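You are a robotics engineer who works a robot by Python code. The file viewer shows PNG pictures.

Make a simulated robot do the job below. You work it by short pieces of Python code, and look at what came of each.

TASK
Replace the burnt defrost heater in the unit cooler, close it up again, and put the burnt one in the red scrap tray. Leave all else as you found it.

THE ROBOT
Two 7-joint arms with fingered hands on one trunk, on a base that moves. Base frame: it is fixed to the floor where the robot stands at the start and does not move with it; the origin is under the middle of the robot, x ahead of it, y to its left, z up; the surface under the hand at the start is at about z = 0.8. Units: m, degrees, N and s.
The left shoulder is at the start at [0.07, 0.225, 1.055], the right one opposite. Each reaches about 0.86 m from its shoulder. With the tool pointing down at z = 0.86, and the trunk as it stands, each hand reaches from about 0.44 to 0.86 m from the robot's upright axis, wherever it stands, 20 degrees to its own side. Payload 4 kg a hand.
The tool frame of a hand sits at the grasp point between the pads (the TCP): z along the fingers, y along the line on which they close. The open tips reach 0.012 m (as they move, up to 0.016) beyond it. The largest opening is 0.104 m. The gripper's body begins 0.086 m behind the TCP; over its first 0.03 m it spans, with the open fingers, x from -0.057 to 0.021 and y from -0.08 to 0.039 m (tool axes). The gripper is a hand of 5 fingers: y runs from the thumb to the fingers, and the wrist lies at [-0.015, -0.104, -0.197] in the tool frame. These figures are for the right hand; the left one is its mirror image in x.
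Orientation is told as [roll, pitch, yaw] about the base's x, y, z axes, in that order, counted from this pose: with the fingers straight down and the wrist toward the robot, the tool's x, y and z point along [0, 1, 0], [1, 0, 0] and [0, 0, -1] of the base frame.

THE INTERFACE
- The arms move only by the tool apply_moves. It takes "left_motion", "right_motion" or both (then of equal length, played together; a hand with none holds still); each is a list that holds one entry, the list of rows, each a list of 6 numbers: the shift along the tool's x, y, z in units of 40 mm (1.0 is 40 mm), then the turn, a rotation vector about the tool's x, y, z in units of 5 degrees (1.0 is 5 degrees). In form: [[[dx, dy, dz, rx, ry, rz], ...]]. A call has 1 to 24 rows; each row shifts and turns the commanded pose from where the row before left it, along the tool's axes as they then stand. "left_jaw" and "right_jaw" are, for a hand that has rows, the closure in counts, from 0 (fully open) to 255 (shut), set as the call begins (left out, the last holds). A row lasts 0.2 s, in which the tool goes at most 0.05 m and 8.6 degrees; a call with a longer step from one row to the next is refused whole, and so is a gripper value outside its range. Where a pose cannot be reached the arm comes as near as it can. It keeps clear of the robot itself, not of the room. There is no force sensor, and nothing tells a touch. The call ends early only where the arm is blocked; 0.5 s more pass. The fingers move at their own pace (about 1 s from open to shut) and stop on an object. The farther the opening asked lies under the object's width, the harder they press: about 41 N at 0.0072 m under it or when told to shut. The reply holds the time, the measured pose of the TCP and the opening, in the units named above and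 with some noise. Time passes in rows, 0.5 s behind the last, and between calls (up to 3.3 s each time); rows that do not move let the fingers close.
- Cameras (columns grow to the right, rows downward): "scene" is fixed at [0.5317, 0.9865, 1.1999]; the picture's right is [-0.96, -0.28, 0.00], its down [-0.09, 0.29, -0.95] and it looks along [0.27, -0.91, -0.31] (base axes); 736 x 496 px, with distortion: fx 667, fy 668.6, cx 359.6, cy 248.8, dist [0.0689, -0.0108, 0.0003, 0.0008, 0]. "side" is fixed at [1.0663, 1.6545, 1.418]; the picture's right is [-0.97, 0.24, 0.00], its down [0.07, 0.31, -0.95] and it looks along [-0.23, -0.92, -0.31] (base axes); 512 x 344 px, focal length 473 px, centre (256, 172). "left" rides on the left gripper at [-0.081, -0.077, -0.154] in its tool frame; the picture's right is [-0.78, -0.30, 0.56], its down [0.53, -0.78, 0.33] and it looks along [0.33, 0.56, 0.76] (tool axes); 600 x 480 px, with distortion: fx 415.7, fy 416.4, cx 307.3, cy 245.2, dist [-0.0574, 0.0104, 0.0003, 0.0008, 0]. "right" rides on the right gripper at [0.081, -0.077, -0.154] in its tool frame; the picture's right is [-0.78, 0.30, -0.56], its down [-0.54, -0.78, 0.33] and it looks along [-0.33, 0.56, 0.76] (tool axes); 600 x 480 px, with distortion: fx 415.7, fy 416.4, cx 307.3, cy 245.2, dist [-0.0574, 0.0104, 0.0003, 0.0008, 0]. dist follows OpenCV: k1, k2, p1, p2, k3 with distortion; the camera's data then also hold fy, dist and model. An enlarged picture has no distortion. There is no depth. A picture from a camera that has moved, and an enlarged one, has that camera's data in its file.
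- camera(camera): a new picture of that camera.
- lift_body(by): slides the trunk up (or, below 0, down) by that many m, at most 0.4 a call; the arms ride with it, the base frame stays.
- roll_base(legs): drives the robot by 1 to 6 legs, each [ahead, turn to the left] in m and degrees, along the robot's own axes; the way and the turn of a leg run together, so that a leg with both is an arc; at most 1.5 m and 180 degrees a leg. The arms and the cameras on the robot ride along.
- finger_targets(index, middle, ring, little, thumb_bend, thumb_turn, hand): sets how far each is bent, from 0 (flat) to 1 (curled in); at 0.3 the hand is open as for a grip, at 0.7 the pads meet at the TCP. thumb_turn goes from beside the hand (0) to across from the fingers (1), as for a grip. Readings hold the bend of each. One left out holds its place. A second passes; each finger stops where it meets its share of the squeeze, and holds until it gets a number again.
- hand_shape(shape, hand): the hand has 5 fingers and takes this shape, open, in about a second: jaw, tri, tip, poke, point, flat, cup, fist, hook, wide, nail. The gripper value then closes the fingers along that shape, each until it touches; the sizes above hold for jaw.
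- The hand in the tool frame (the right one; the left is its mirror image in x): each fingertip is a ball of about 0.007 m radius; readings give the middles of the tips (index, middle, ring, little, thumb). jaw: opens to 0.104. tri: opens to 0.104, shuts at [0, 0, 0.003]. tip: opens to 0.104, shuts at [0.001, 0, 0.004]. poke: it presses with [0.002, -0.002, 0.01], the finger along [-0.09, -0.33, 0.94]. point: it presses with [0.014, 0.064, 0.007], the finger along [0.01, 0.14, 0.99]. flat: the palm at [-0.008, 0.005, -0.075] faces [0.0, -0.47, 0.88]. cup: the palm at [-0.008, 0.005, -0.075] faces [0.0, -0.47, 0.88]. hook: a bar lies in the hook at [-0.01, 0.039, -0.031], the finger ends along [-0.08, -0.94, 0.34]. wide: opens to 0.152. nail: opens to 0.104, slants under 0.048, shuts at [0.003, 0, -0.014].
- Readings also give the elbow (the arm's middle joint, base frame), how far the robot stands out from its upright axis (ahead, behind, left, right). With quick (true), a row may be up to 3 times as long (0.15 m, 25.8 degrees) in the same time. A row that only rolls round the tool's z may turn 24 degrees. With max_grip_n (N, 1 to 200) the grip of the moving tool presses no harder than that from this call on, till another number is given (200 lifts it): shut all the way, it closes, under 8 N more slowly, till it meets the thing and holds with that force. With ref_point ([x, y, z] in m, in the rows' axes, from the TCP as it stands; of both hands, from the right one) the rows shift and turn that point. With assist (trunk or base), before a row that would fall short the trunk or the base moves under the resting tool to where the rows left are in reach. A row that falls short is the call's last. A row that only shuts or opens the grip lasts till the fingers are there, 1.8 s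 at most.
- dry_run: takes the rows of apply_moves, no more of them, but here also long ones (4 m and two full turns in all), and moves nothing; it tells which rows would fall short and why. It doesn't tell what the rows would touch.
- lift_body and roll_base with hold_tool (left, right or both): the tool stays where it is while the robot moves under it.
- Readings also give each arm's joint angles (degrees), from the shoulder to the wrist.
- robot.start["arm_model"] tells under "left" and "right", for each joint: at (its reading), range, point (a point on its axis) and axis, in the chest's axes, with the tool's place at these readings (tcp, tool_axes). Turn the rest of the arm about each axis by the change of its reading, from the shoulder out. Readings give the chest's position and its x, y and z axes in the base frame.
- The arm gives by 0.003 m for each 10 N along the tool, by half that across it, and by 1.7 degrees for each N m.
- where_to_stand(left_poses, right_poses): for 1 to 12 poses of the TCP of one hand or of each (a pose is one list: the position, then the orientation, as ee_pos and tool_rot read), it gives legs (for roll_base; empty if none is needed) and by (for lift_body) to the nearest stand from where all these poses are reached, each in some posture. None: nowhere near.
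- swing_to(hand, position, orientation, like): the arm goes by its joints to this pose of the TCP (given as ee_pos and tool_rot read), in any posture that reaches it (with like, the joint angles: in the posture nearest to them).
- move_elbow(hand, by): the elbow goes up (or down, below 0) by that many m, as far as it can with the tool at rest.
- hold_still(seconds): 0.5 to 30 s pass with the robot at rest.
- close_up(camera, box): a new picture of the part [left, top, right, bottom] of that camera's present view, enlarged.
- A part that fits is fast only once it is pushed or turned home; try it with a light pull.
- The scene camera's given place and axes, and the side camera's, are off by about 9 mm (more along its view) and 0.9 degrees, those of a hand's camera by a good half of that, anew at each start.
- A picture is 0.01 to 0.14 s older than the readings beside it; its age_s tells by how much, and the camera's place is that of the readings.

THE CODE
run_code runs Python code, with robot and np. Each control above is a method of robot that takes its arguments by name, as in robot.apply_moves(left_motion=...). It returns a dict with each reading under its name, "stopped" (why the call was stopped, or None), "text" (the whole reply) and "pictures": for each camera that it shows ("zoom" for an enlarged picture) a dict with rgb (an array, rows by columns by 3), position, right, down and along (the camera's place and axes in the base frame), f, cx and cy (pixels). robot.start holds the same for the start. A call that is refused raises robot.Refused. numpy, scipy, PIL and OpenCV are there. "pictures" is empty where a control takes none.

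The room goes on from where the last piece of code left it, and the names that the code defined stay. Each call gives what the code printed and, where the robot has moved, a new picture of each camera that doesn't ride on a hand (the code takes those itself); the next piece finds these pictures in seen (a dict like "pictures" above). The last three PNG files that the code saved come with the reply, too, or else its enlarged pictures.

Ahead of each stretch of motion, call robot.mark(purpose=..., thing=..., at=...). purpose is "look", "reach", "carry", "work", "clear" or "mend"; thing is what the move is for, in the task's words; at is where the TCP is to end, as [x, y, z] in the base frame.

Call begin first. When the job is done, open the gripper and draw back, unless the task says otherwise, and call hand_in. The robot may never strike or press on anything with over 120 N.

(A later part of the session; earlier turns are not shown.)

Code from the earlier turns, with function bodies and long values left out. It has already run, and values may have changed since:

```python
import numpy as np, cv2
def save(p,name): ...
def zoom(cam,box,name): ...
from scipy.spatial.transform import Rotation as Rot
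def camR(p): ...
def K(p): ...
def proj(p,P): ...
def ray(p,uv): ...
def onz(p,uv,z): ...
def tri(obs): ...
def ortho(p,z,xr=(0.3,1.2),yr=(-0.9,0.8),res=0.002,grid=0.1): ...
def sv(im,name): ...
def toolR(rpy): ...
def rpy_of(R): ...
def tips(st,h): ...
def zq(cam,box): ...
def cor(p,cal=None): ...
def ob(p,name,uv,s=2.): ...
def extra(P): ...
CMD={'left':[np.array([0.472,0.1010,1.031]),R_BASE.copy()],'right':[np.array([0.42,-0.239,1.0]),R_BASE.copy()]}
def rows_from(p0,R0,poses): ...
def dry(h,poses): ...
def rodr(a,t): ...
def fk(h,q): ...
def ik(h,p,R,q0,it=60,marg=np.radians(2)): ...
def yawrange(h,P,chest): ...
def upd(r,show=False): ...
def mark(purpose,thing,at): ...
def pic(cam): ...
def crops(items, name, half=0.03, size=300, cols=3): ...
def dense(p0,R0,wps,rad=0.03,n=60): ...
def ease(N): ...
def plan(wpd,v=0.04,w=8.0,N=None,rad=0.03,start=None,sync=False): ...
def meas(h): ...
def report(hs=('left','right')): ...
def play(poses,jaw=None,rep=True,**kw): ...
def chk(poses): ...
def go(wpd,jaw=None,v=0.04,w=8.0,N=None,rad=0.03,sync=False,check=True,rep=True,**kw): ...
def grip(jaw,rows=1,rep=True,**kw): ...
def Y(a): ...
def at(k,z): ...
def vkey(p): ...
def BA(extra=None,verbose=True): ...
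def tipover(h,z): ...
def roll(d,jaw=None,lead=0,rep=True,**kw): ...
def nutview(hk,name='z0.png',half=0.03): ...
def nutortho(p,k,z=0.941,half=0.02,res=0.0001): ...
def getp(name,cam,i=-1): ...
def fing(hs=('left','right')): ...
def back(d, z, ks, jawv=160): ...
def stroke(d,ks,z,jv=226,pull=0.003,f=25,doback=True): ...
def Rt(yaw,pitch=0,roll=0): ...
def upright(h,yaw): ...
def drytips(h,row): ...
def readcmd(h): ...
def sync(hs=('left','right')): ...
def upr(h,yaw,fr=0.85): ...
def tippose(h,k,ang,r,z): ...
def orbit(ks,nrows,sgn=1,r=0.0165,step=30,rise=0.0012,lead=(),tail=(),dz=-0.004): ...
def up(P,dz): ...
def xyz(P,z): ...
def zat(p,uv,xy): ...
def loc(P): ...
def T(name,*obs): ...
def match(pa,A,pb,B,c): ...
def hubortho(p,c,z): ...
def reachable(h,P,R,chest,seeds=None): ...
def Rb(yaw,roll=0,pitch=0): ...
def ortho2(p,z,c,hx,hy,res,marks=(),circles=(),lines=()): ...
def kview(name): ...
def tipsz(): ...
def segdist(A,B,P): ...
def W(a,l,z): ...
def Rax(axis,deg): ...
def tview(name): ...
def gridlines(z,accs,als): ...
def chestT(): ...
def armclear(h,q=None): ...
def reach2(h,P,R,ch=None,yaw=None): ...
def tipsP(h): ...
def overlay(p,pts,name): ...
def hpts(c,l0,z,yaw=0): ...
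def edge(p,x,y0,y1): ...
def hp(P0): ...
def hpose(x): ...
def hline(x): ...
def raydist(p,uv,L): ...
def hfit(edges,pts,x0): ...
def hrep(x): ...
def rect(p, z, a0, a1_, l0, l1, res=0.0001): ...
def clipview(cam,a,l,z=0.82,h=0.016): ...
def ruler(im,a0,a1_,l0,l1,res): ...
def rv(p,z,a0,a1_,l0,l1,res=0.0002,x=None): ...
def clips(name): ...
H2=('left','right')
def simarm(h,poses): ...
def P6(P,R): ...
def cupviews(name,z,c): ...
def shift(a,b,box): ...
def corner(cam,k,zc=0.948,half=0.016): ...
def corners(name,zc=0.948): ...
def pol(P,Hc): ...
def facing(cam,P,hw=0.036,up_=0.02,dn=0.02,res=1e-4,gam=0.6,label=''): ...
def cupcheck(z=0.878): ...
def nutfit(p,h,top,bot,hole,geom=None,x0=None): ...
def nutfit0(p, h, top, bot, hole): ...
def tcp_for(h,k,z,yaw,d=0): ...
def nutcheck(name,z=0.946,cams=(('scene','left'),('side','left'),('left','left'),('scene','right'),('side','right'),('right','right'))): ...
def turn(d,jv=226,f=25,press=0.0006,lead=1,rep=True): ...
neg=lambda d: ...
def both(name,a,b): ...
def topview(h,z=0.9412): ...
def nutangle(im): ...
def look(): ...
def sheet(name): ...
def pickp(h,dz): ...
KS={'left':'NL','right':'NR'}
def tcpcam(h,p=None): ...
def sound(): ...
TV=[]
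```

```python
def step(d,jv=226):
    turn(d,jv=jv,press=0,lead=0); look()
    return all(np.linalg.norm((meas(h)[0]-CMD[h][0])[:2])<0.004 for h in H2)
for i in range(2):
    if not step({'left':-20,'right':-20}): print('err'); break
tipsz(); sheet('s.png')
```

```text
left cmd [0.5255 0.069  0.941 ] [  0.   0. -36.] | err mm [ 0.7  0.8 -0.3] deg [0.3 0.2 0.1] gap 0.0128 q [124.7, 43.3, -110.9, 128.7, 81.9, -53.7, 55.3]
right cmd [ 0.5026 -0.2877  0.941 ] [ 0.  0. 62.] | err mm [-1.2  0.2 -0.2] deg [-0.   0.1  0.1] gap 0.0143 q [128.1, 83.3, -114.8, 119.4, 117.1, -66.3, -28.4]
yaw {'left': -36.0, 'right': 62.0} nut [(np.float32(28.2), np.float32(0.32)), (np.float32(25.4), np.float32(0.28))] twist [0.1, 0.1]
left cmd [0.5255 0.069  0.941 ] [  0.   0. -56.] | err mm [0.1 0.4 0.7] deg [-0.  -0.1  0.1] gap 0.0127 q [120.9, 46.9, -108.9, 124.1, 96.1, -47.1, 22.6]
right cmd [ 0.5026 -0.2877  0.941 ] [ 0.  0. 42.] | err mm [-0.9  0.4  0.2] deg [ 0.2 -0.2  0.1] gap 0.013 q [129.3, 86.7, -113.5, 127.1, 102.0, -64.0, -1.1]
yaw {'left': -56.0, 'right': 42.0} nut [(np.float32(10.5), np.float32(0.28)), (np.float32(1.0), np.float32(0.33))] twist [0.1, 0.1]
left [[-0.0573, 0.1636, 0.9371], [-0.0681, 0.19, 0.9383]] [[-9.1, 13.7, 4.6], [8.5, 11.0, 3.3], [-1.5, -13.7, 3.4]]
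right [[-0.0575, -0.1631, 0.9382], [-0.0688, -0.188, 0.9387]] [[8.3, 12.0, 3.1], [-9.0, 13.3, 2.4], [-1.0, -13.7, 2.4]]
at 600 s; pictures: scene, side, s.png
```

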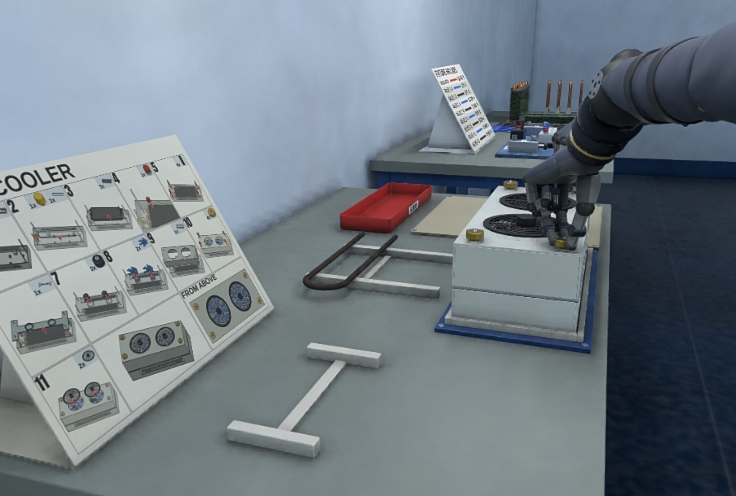

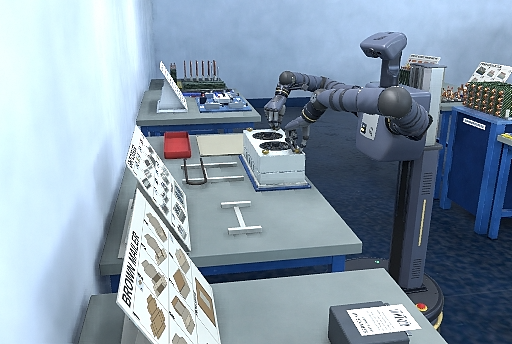

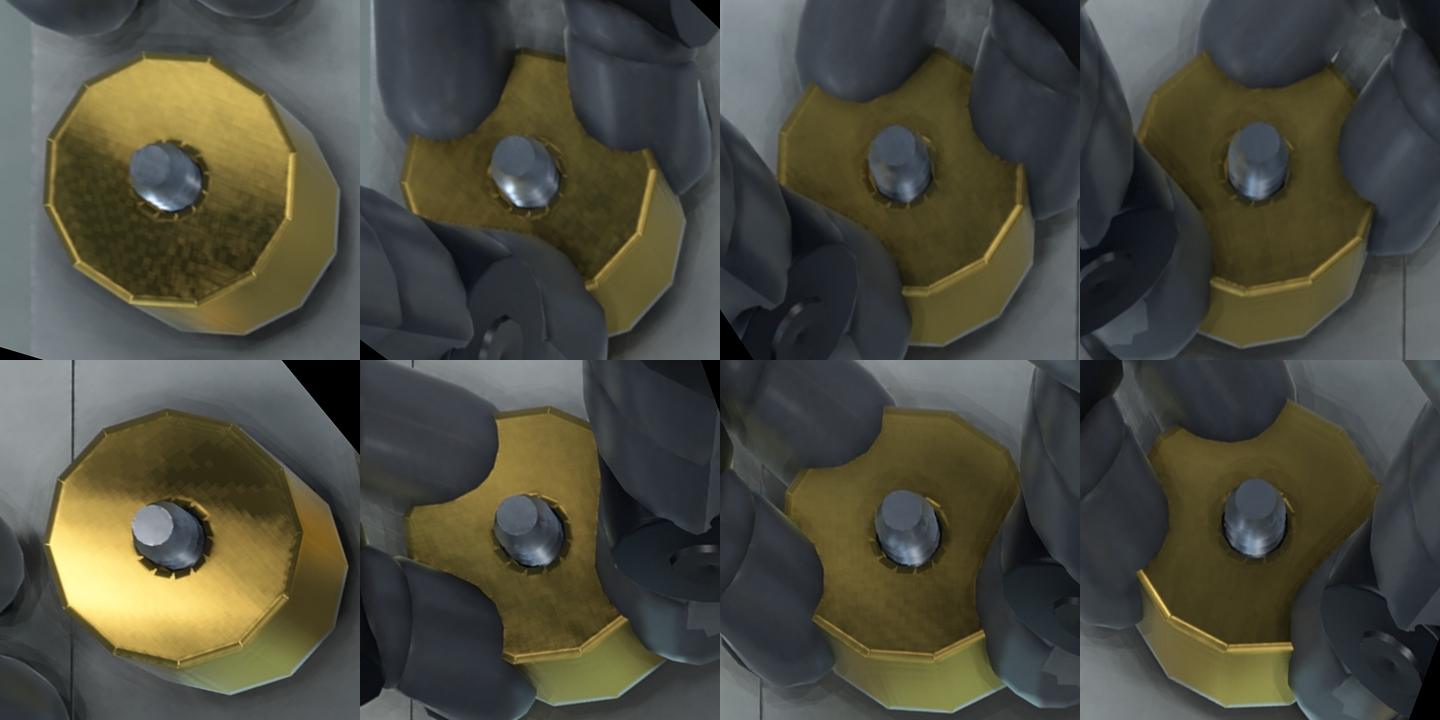

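```python
def ang(): return {h:float(nutangle(i)[0]) for h,i in zip(H2,TV[-1])}
live={'left':True,'right':True}
for i in range(5):
    a0=ang(); d={h:-20 for h in H2 if live[h]}
    if not d: break
    turn(d,jv=226,press=0,lead=0); look(); a1=ang()
    for h in d:
        da=(a1[h]-a0[h]+25)%30-25; p,R=meas(h); e=np.linalg.norm((p-CMD[h][0])[:2]); tw=Rot.from_matrix(R@CMD[h][1].T).as_rotvec(degrees=True)[2]
        print('   ',h,'nut turned',round(da,1),'err',round(e*1000,1),'twist',round(tw,2))
        if da>-9 or e>0.004 or tw>0.55: live[h]=False
    if not all(live.values()): break
print(live); tipsz(); sheet('s.png')
```

```text
left cmd [0.5255 0.069  0.941 ] [  0.   0. -76.] | err mm [-1.1  0.7  1.2] deg [-0.2 -0.1 -0.2] gap 0.0104 q [108.4, 48.0, -96.7, 117.3, 109.7, -53.8, -9.3]
right cmd [ 0.5026 -0.2877  0.941 ] [ 0.  0. 22.] | err mm [0.2 0.6 0.8] deg [ 0.2 -0.2  0.1] gap 0.0124 q [130.0, 86.5, -113.0, 133.6, 87.0, -67.1, 27.6]
yaw {'left': -76.0, 'right': 22.0} nut [(np.float32(23.2), np.float32(0.32)), (np.float32(15.9), np.float32(0.4))] twist [-0.2, 0.1]
    left nut turned -17.3 err 1.3 twist -0.2
    right nut turned -15.1 err 0.6 twist 0.1
left cmd [0.5255 0.069  0.941 ] [  0.   0. -96.] | err mm [-0.9  1.1  1.4] deg [-0.  -0.1  0.1] gap 0.0116 q [102.4, 44.8, -90.9, 109.3, 121.3, -63.1, -35.3]
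right cmd [ 0.5026 -0.2877  0.941 ] [0. 0. 2.] | err mm [-0.1  0.3  1.1] deg [ 0.1 -0.2  0.2] gap 0.0094 q [129.0, 82.5, -111.4, 138.2, 76.1, -75.8, 55.5]
yaw {'left': -96.0, 'right': 2.0} nut [(np.float32(17.2), np.float32(0.34)), (np.float32(8.3), np.float32(0.47))] twist [0.1, 0.2]
    left nut turned -6.0 err 1.4 twist 0.1
    right nut turned -7.6 err 0.3 twist 0.2
{'left': False, 'right': False}
left [[-0.0682, 0.167, 0.9374], [-0.0596, 0.1957, 0.9405]] [[-8.1, 14.0, 5.0], [9.5, 14.4, 3.8], [-0.6, -15.0, 1.9]]
right [[-0.0467, -0.1674, 0.9375], [-0.0737, -0.1811, 0.939]] [[8.8, 13.4, 4.7], [-9.6, 13.1, 3.6], [-2.1, -14.8, 3.0]]
at 603 s; pictures: scene, side, s.png
```

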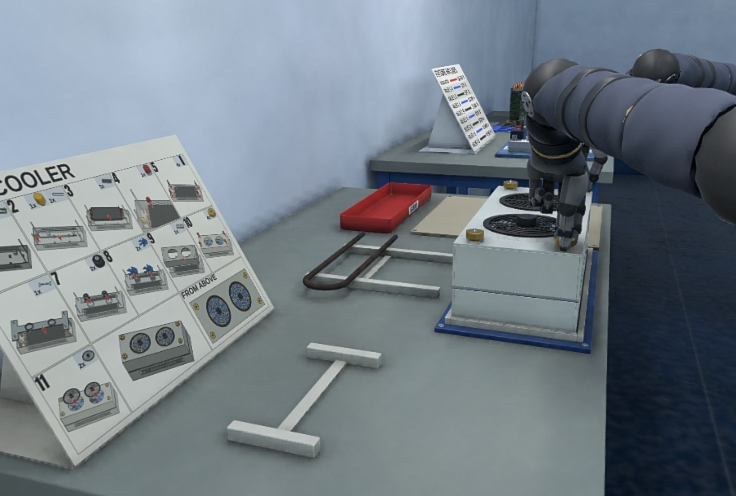

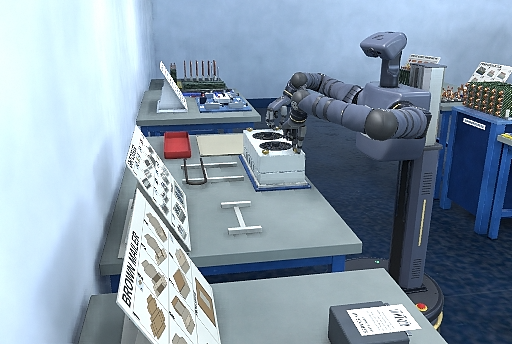

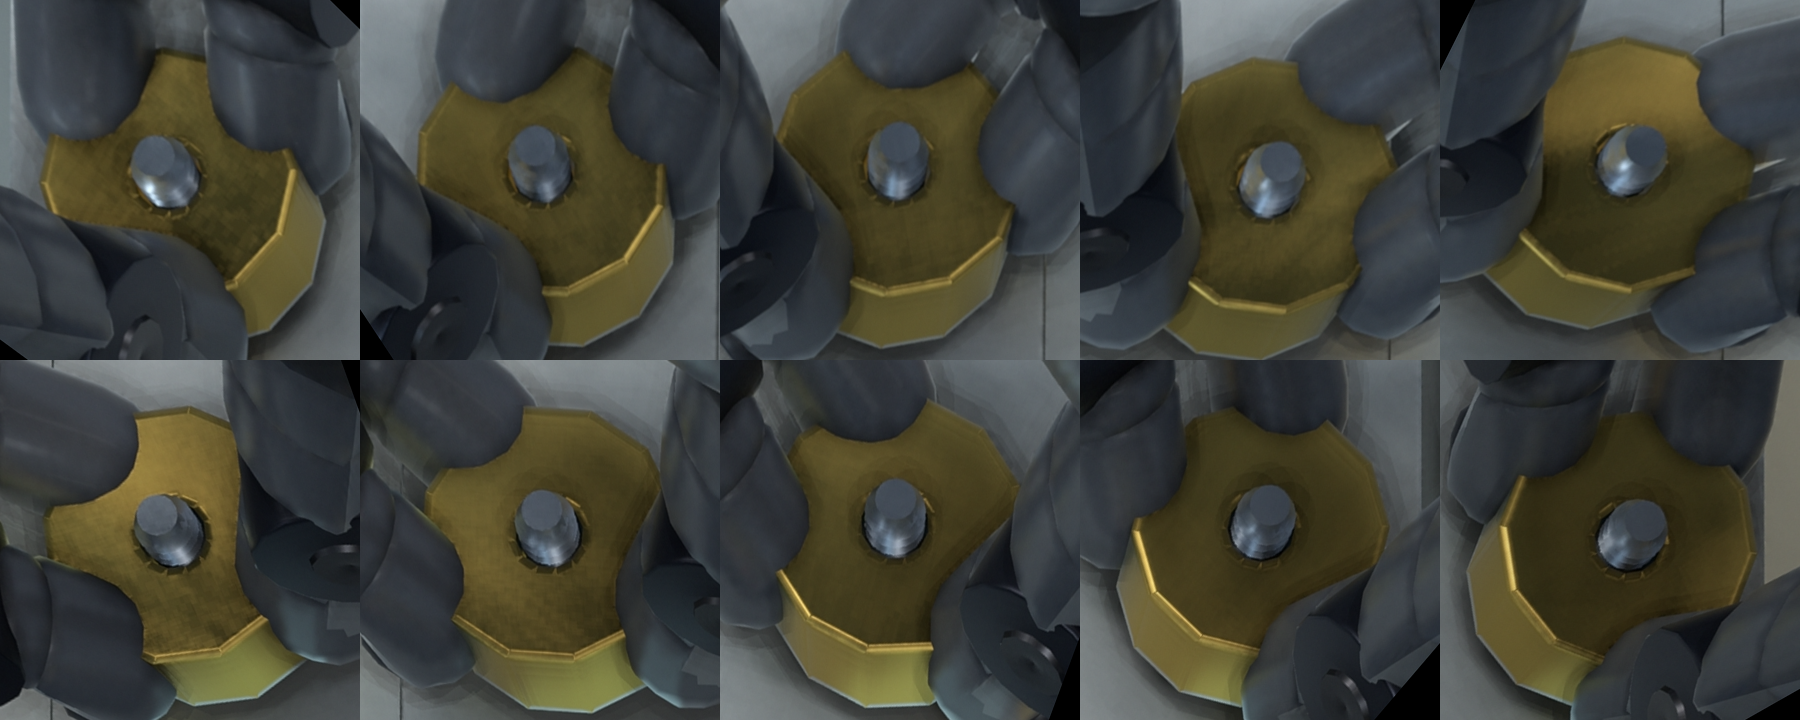

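```python
def snug(d,jv):
    a0=ang(); turn(d,jv=jv,press=0,lead=0); look(); a1=ang(); out={}
    for h in d:
        da=(a1[h]-a0[h]+22)%30-22; p,R=meas(h); e=np.linalg.norm((p-CMD[h][0])[:2]); tw=Rot.from_matrix(R@CMD[h][1].T).as_rotvec(degrees=True)[2]
        print('   ',h,'nut turned',round(da,1),'err',round(e*1000,1),'twist',round(tw,2)); out[h]=(da,e,tw)
    return out
o=snug({'left':-12,'right':-12},229); tipsz(); sheet('s.png'); nutcheck('nc.png',0.942)
```

```text
left cmd [0.5255 0.069  0.941 ] [   0.    0. -108.] | err mm [-0.9  0.6  1.2] deg [-0.2 -0.2  0.1] gap 0.0099 q [100.3, 41.9, -89.0, 104.5, 126.2, -69.5, -48.4]
right cmd [ 0.5026 -0.2877  0.941 ] [  0.   0. -10.] | err mm [0.3 0.6 1.2] deg [ 0.2 -0.1  0. ] gap 0.0106 q [131.9, 78.0, -114.9, 139.8, 72.6, -81.7, 71.8]
yaw {'left': -108.0, 'right': -10.0} nut [(np.float32(20.8), np.float32(0.31)), (np.float32(13.8), np.float32(0.44))] twist [0.1, 0.0]
    left nut turned 3.6 err 1.1 twist 0.1
    right nut turned 5.5 err 0.7 twist 0.0
left [[-0.0716, 0.1697, 0.9384], [-0.056, 0.1932, 0.9391]] [[-9.1, 13.1, 3.8], [8.7, 12.8, 4.2], [0.2, -13.5, 3.1]]
right [[-0.0436, -0.1699, 0.9368], [-0.0748, -0.177, 0.9396]] [[8.9, 14.3, 5.5], [-9.6, 13.1, 3.6], [-1.6, -15.9, 2.6]]
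scene NL r.V,r.U [-0.999 -0.043] elev 15.7 dist 0.94
side NL r.V,r.U [-0.965  0.262] elev 15.7 dist 1.747
left NL r.V,r.U [-0.836 -0.549] elev 54.1 dist 0.189
scene NR r.V,r.U [-1.    -0.031] elev 11.4 dist 1.288
side NR r.V,r.U [-0.976  0.217] elev 13.1 dist 2.083
right NR r.V,r.U [-0.801 -0.598] elev 54.6 dist 0.194
at 604 s; pictures: scene, side, s.png, nc.png
```

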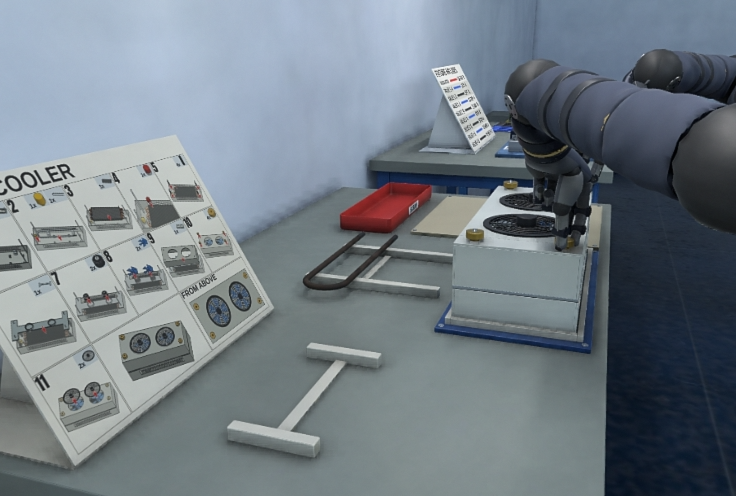

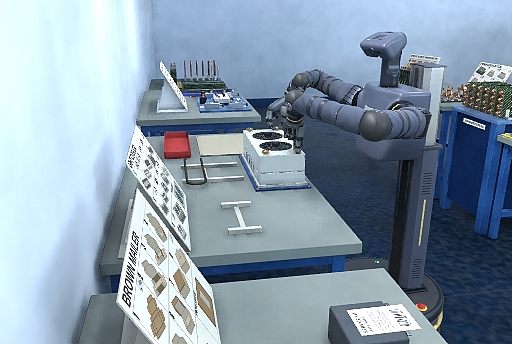

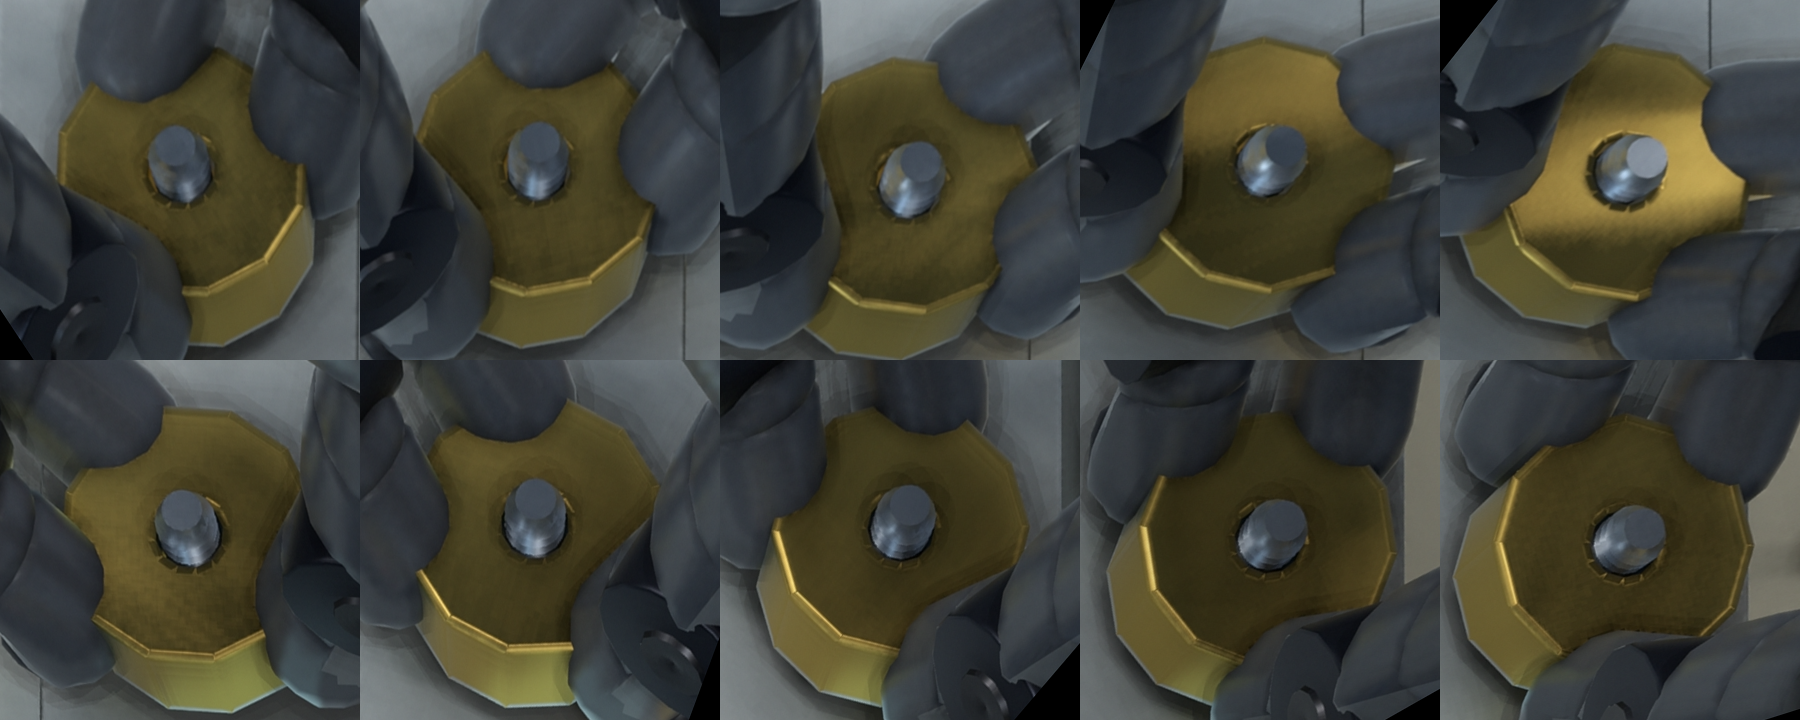

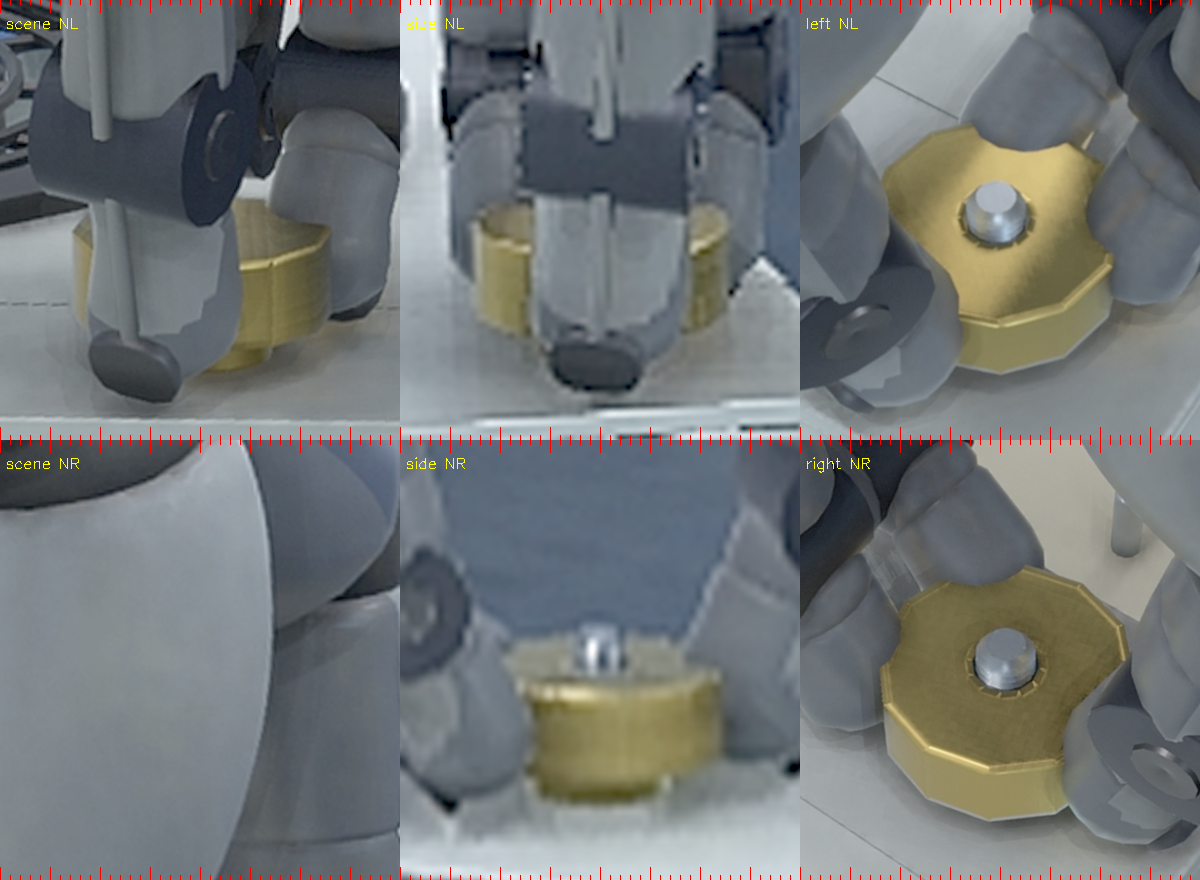

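```python
for i in range(3):
    o=snug({'left':-8,'right':-8},229)
    if any(v[1]>0.004 for v in o.values()): break
tipsz(); sheet('s.png')
```

```text
left cmd [0.5255 0.069  0.941 ] [   0.    0. -116.] | err mm [-1.1  0.4  1.2] deg [-0.2 -0.2  0.2] gap 0.0106 q [98.7, 39.7, -87.4, 101.4, 128.3, -74.4, -56.1]
right cmd [ 0.5026 -0.2877  0.941 ] [  0.   0. -18.] | err mm [ 0.4 -0.1  0.2] deg [ 0.2 -0.3 -0.1] gap 0.0109 q [131.1, 74.8, -114.4, 140.2, 71.6, -86.5, 82.0]
yaw {'left': -116.0, 'right': -18.0} nut [(np.float32(18.9), np.float32(0.29)), (np.float32(13.8), np.float32(0.42))] twist [0.2, -0.1]
    left nut turned -1.9 err 1.2 twist 0.2
    right nut turned 0.0 err 0.4 twist -0.1
left cmd [0.5255 0.069  0.941 ] [   0.    0. -124.] | err mm [-1.1  0.4  1.3] deg [-0.1  0.3  0.1] gap 0.0103 q [97.6, 37.1, -86.1, 97.9, 130.2, -80.2, -63.0]
right cmd [ 0.5026 -0.2877  0.941 ] [  0.   0. -26.] | err mm [ 0.8 -0.3  0.6] deg [ 0.2 -0.3  0.2] gap 0.0111 q [130.4, 71.5, -114.1, 140.0, 71.8, -91.0, 91.3]
yaw {'left': -124.0, 'right': -26.0} nut [(np.float32(18.4), np.float32(0.3)), (np.float32(15.5), np.float32(0.42))] twist [0.1, 0.2]
    left nut turned -0.5 err 1.2 twist 0.1
    right nut turned 1.7 err 0.9 twist 0.2
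left cmd [0.5255 0.069  0.941 ] [   0.    0. -132.] | err mm [-1.1  0.3  1.1] deg [-0.1  0.1 -0. ] gap 0.0083 q [97.3, 34.7, -86.2, 95.0, 131.8, -84.7, -70.4]
right cmd [ 0.5026 -0.2877  0.941 ] [  0.   0. -34.] | err mm [-0.3 -0.5 -0.4] deg [ 0.2 -0.2  0.1] gap 0.0112 q [129.6, 67.8, -113.9, 139.1, 72.9, -95.3, 100.7]
yaw {'left': -132.0, 'right': -34.0} nut [(np.float32(18.3), np.float32(0.24)), (np.float32(15.7), np.float32(0.36))] twist [-0.0, 0.1]
    left nut turned -0.1 err 1.1 twist -0.0
    right nut turned 0.2 err 0.6 twist 0.1
left [[-0.0743, 0.1763, 0.9374], [-0.0509, 0.1924, 0.9383]] [[-9.2, 11.8, 4.7], [7.7, 13.2, 4.0], [-0.9, -15.3, 3.7]]
right [[-0.0427, -0.1771, 0.9361], [-0.0733, -0.1722, 0.9377]] [[9.4, 13.7, 4.5], [-9.6, 13.1, 3.6], [-1.8, -15.1, 2.9]]
at 606 s; pictures: scene, side, s.png
```

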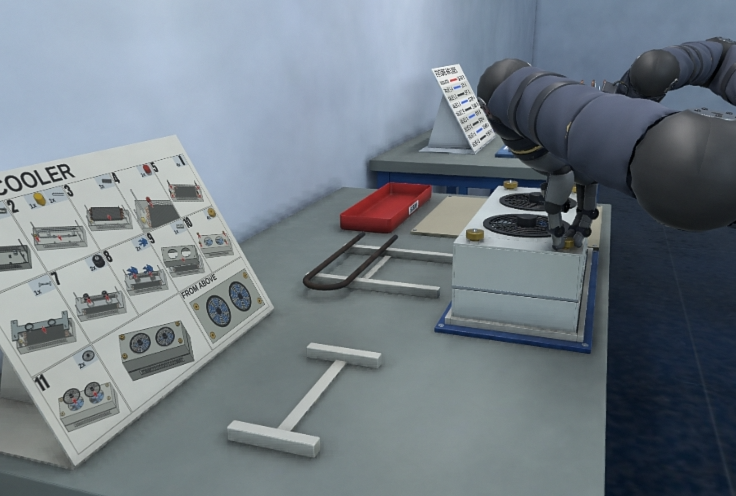

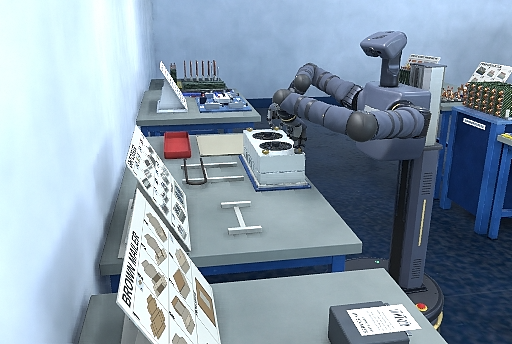

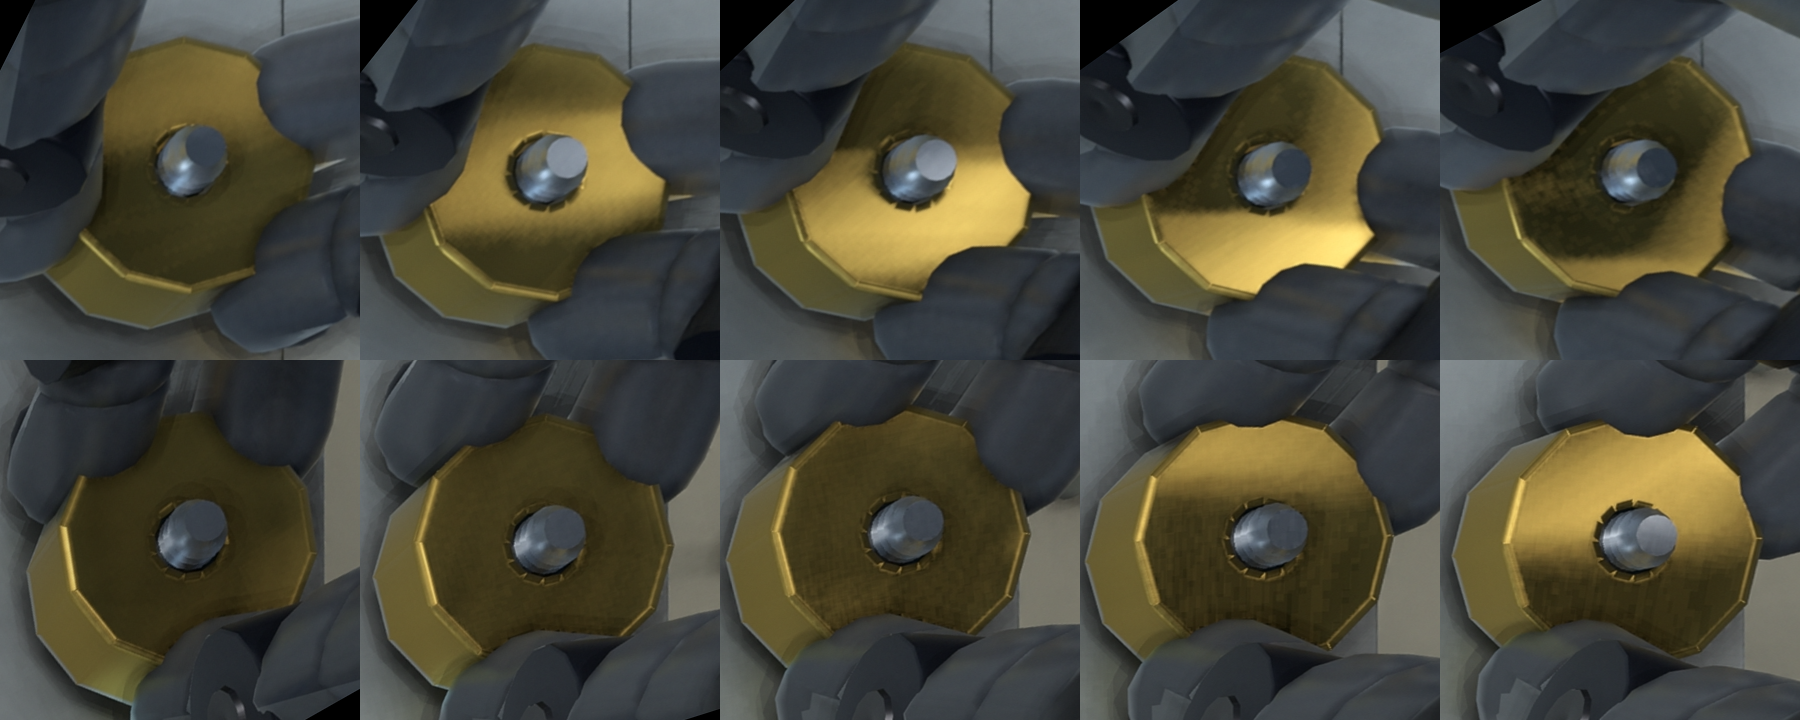

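```python
back({'left':47,'right':47},0.9406,KS,170)
look(); nutcheck('nc0.png',0.942)
a0=ang()
turn({'left':-20,'right':-20},jv=229,press=0,lead=3); look(); print(a0,ang()); tipsz(); sheet('s.png')
```

```text
yaw {'left': -85.0, 'right': 13.0} nut [(np.float32(16.1), np.float32(0.53)), (np.float32(15.8), np.float32(0.58))] twist [0.1, 0.1]
scene NL r.V,r.U [-0.999 -0.043] elev 15.7 dist 0.94
side NL r.V,r.U [-0.965  0.262] elev 15.7 dist 1.747
left NL r.V,r.U [-0.553 -0.833] elev 54.3 dist 0.188
scene NR r.V,r.U [-1.    -0.031] elev 11.4 dist 1.288
side NR r.V,r.U [-0.976  0.217] elev 13.1 dist 2.083
right NR r.V,r.U [-0.496 -0.868] elev 54.3 dist 0.192
left cmd [0.5255 0.069  0.9406] [   0.    0. -105.] | err mm [-0.6 -5.4  2.3] deg [-0.3  0.1  0.1] gap 0.0086 q [100.2, 42.4, -88.8, 105.6, 124.9, -67.9, -44.8]
right cmd [ 0.5026 -0.2877  0.9406] [ 0.  0. -7.] | err mm [ 0.2 -5.4  1.6] deg [ 0.   0.  -0.4] gap 0.0084 q [127.4, 79.7, -110.0, 139.1, 73.1, -81.2, 67.0]
yaw {'left': -105.0, 'right': -7.0} nut [(np.float32(27.2), np.float32(0.32)), (np.float32(29.2), np.float32(0.41))] twist [0.1, -0.4]
{'left': 16.100000381469727, 'right': 15.800000190734863} {'left': 27.200000762939453, 'right': 29.200000762939453}
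left [[-0.0698, 0.1649, 0.9395], [-0.0642, 0.1659, 0.949]] [[-8.9, 11.2, 3.5], [9.5, 6.0, 2.5], [-3.6, 9.2, -6.1]]
right [[-0.0446, -0.175, 0.9383], [-0.058, -0.1914, 0.9457]] [[9.1, 13.3, 3.9], [-8.6, 7.0, 0.3], [-8.2, 1.1, -3.5]]
at 611 s; pictures: scene, side, nc0.png, s.png
```

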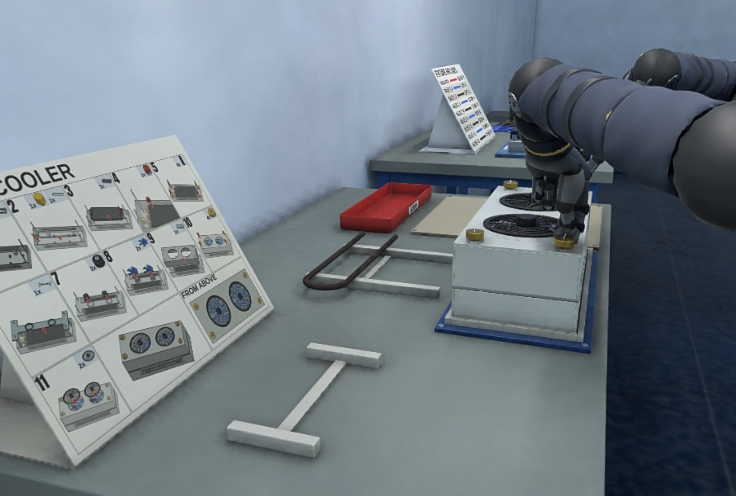

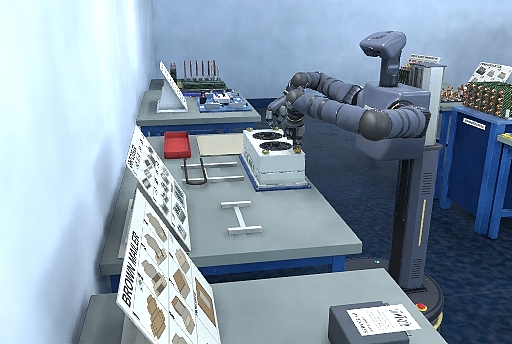

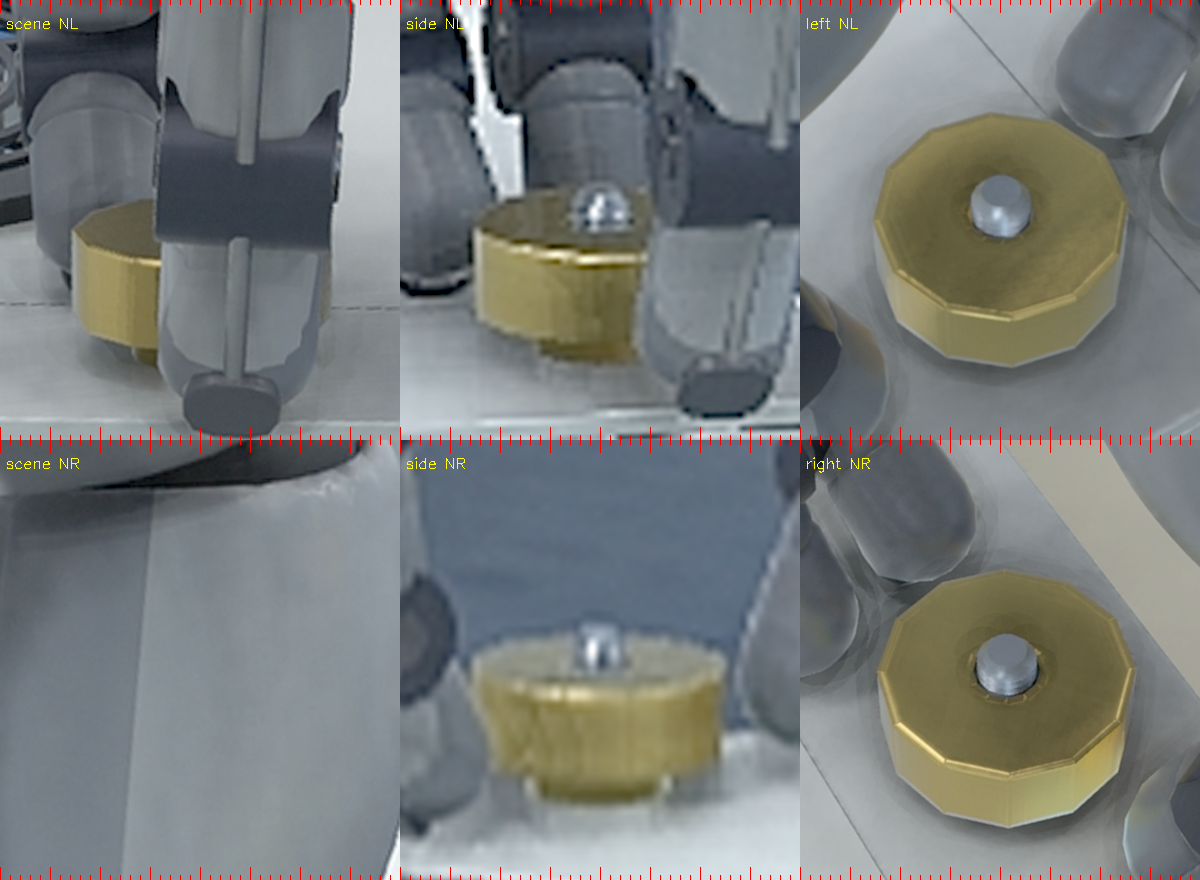

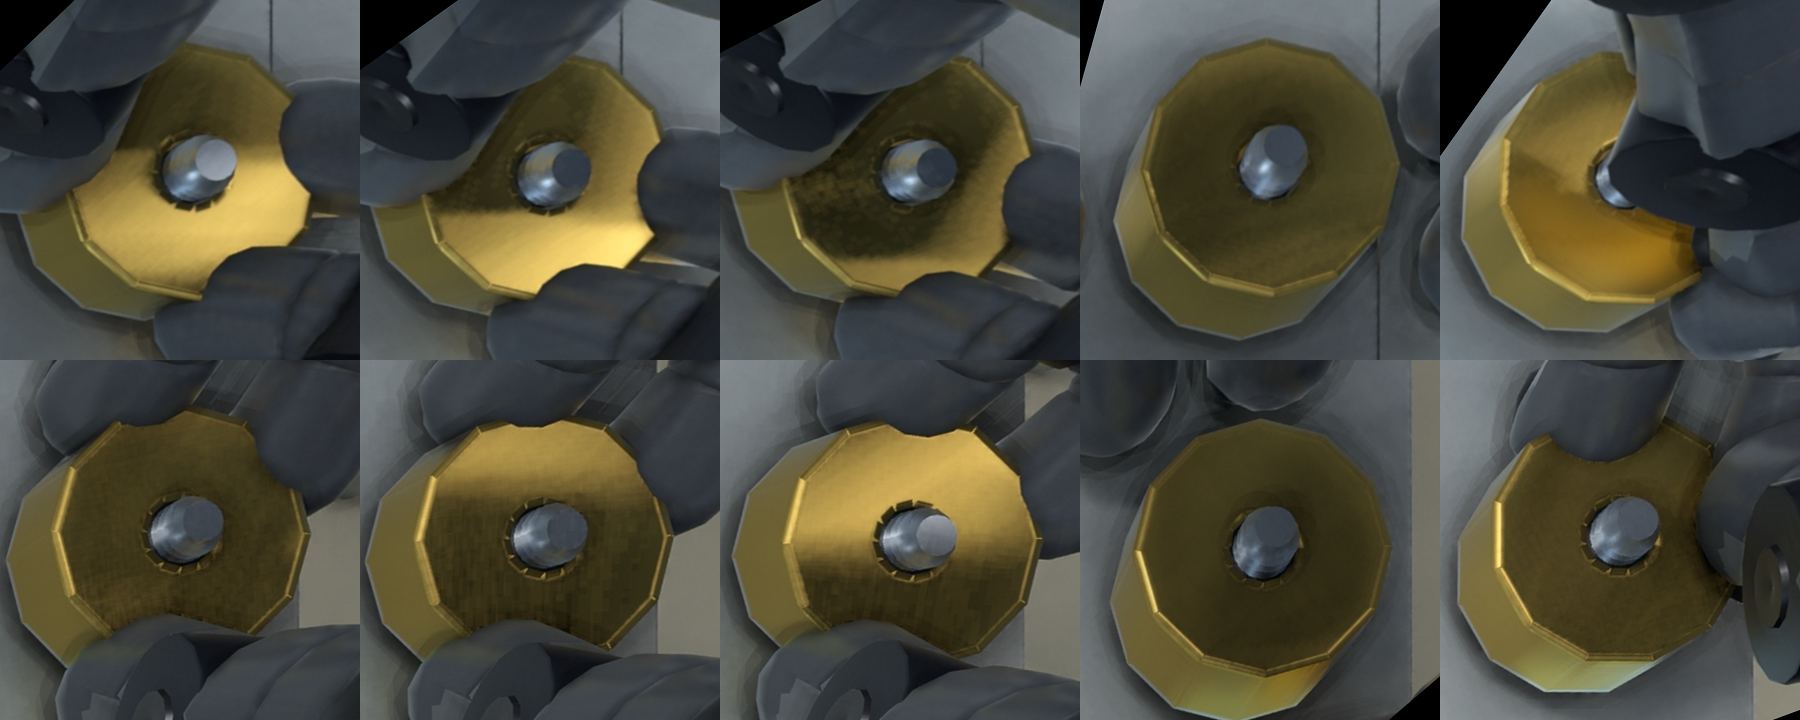

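```python
mark('mend','near cover nuts',at('NR',0.941))
back({'left':23,'right':23},0.9412,KS,168)
report(); look(); tipsz(); sheet('s.png'); nutcheck('nc0.png',0.942)
```

```text
left cmd [0.5255 0.069  0.9412] [  0.   0. -82.] | err mm [ 0.  -0.8 -1.1] deg [-0.2  0.2 -0.1] gap 0.035 q [107.1, 47.1, -96.2, 114.9, 114.2, -55.3, -18.0]
right cmd [ 0.5026 -0.2877  0.9412] [ 0.  0. 16.] | err mm [ 0.3 -1.1  0.1] deg [ 0.  0. -0.] gap 0.0356 q [127.2, 86.1, -110.2, 135.4, 82.7, -69.5, 36.1]
yaw {'left': -82.0, 'right': 16.0} nut [(np.float32(26.6), np.float32(0.5)), (np.float32(28.6), np.float32(0.58))] twist [-0.1, -0.0]
left [[-0.062, 0.1523, 0.9364], [-0.0638, 0.2041, 0.9367]] [[-8.6, 25.3, 3.8], [9.0, 25.4, 3.4], [-0.1, -25.8, 3.3]]
right [[-0.0381, -0.1621, 0.9372], [-0.0831, -0.1876, 0.9382]] [[8.9, 25.0, 4.1], [-9.0, 23.8, 3.7], [0.0, -25.9, 3.1]]
scene NL r.V,r.U [-0.999 -0.043] elev 15.7 dist 0.94
side NL r.V,r.U [-0.965  0.262] elev 15.7 dist 1.747
left NL r.V,r.U [-0.518 -0.855] elev 54.6 dist 0.189
scene NR r.V,r.U [-1.    -0.031] elev 11.4 dist 1.288
side NR r.V,r.U [-0.976  0.217] elev 13.1 dist 2.083
right NR r.V,r.U [-0.454 -0.891] elev 54.7 dist 0.193
at 613 s; pictures: scene, side, s.png, nc0.png
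```

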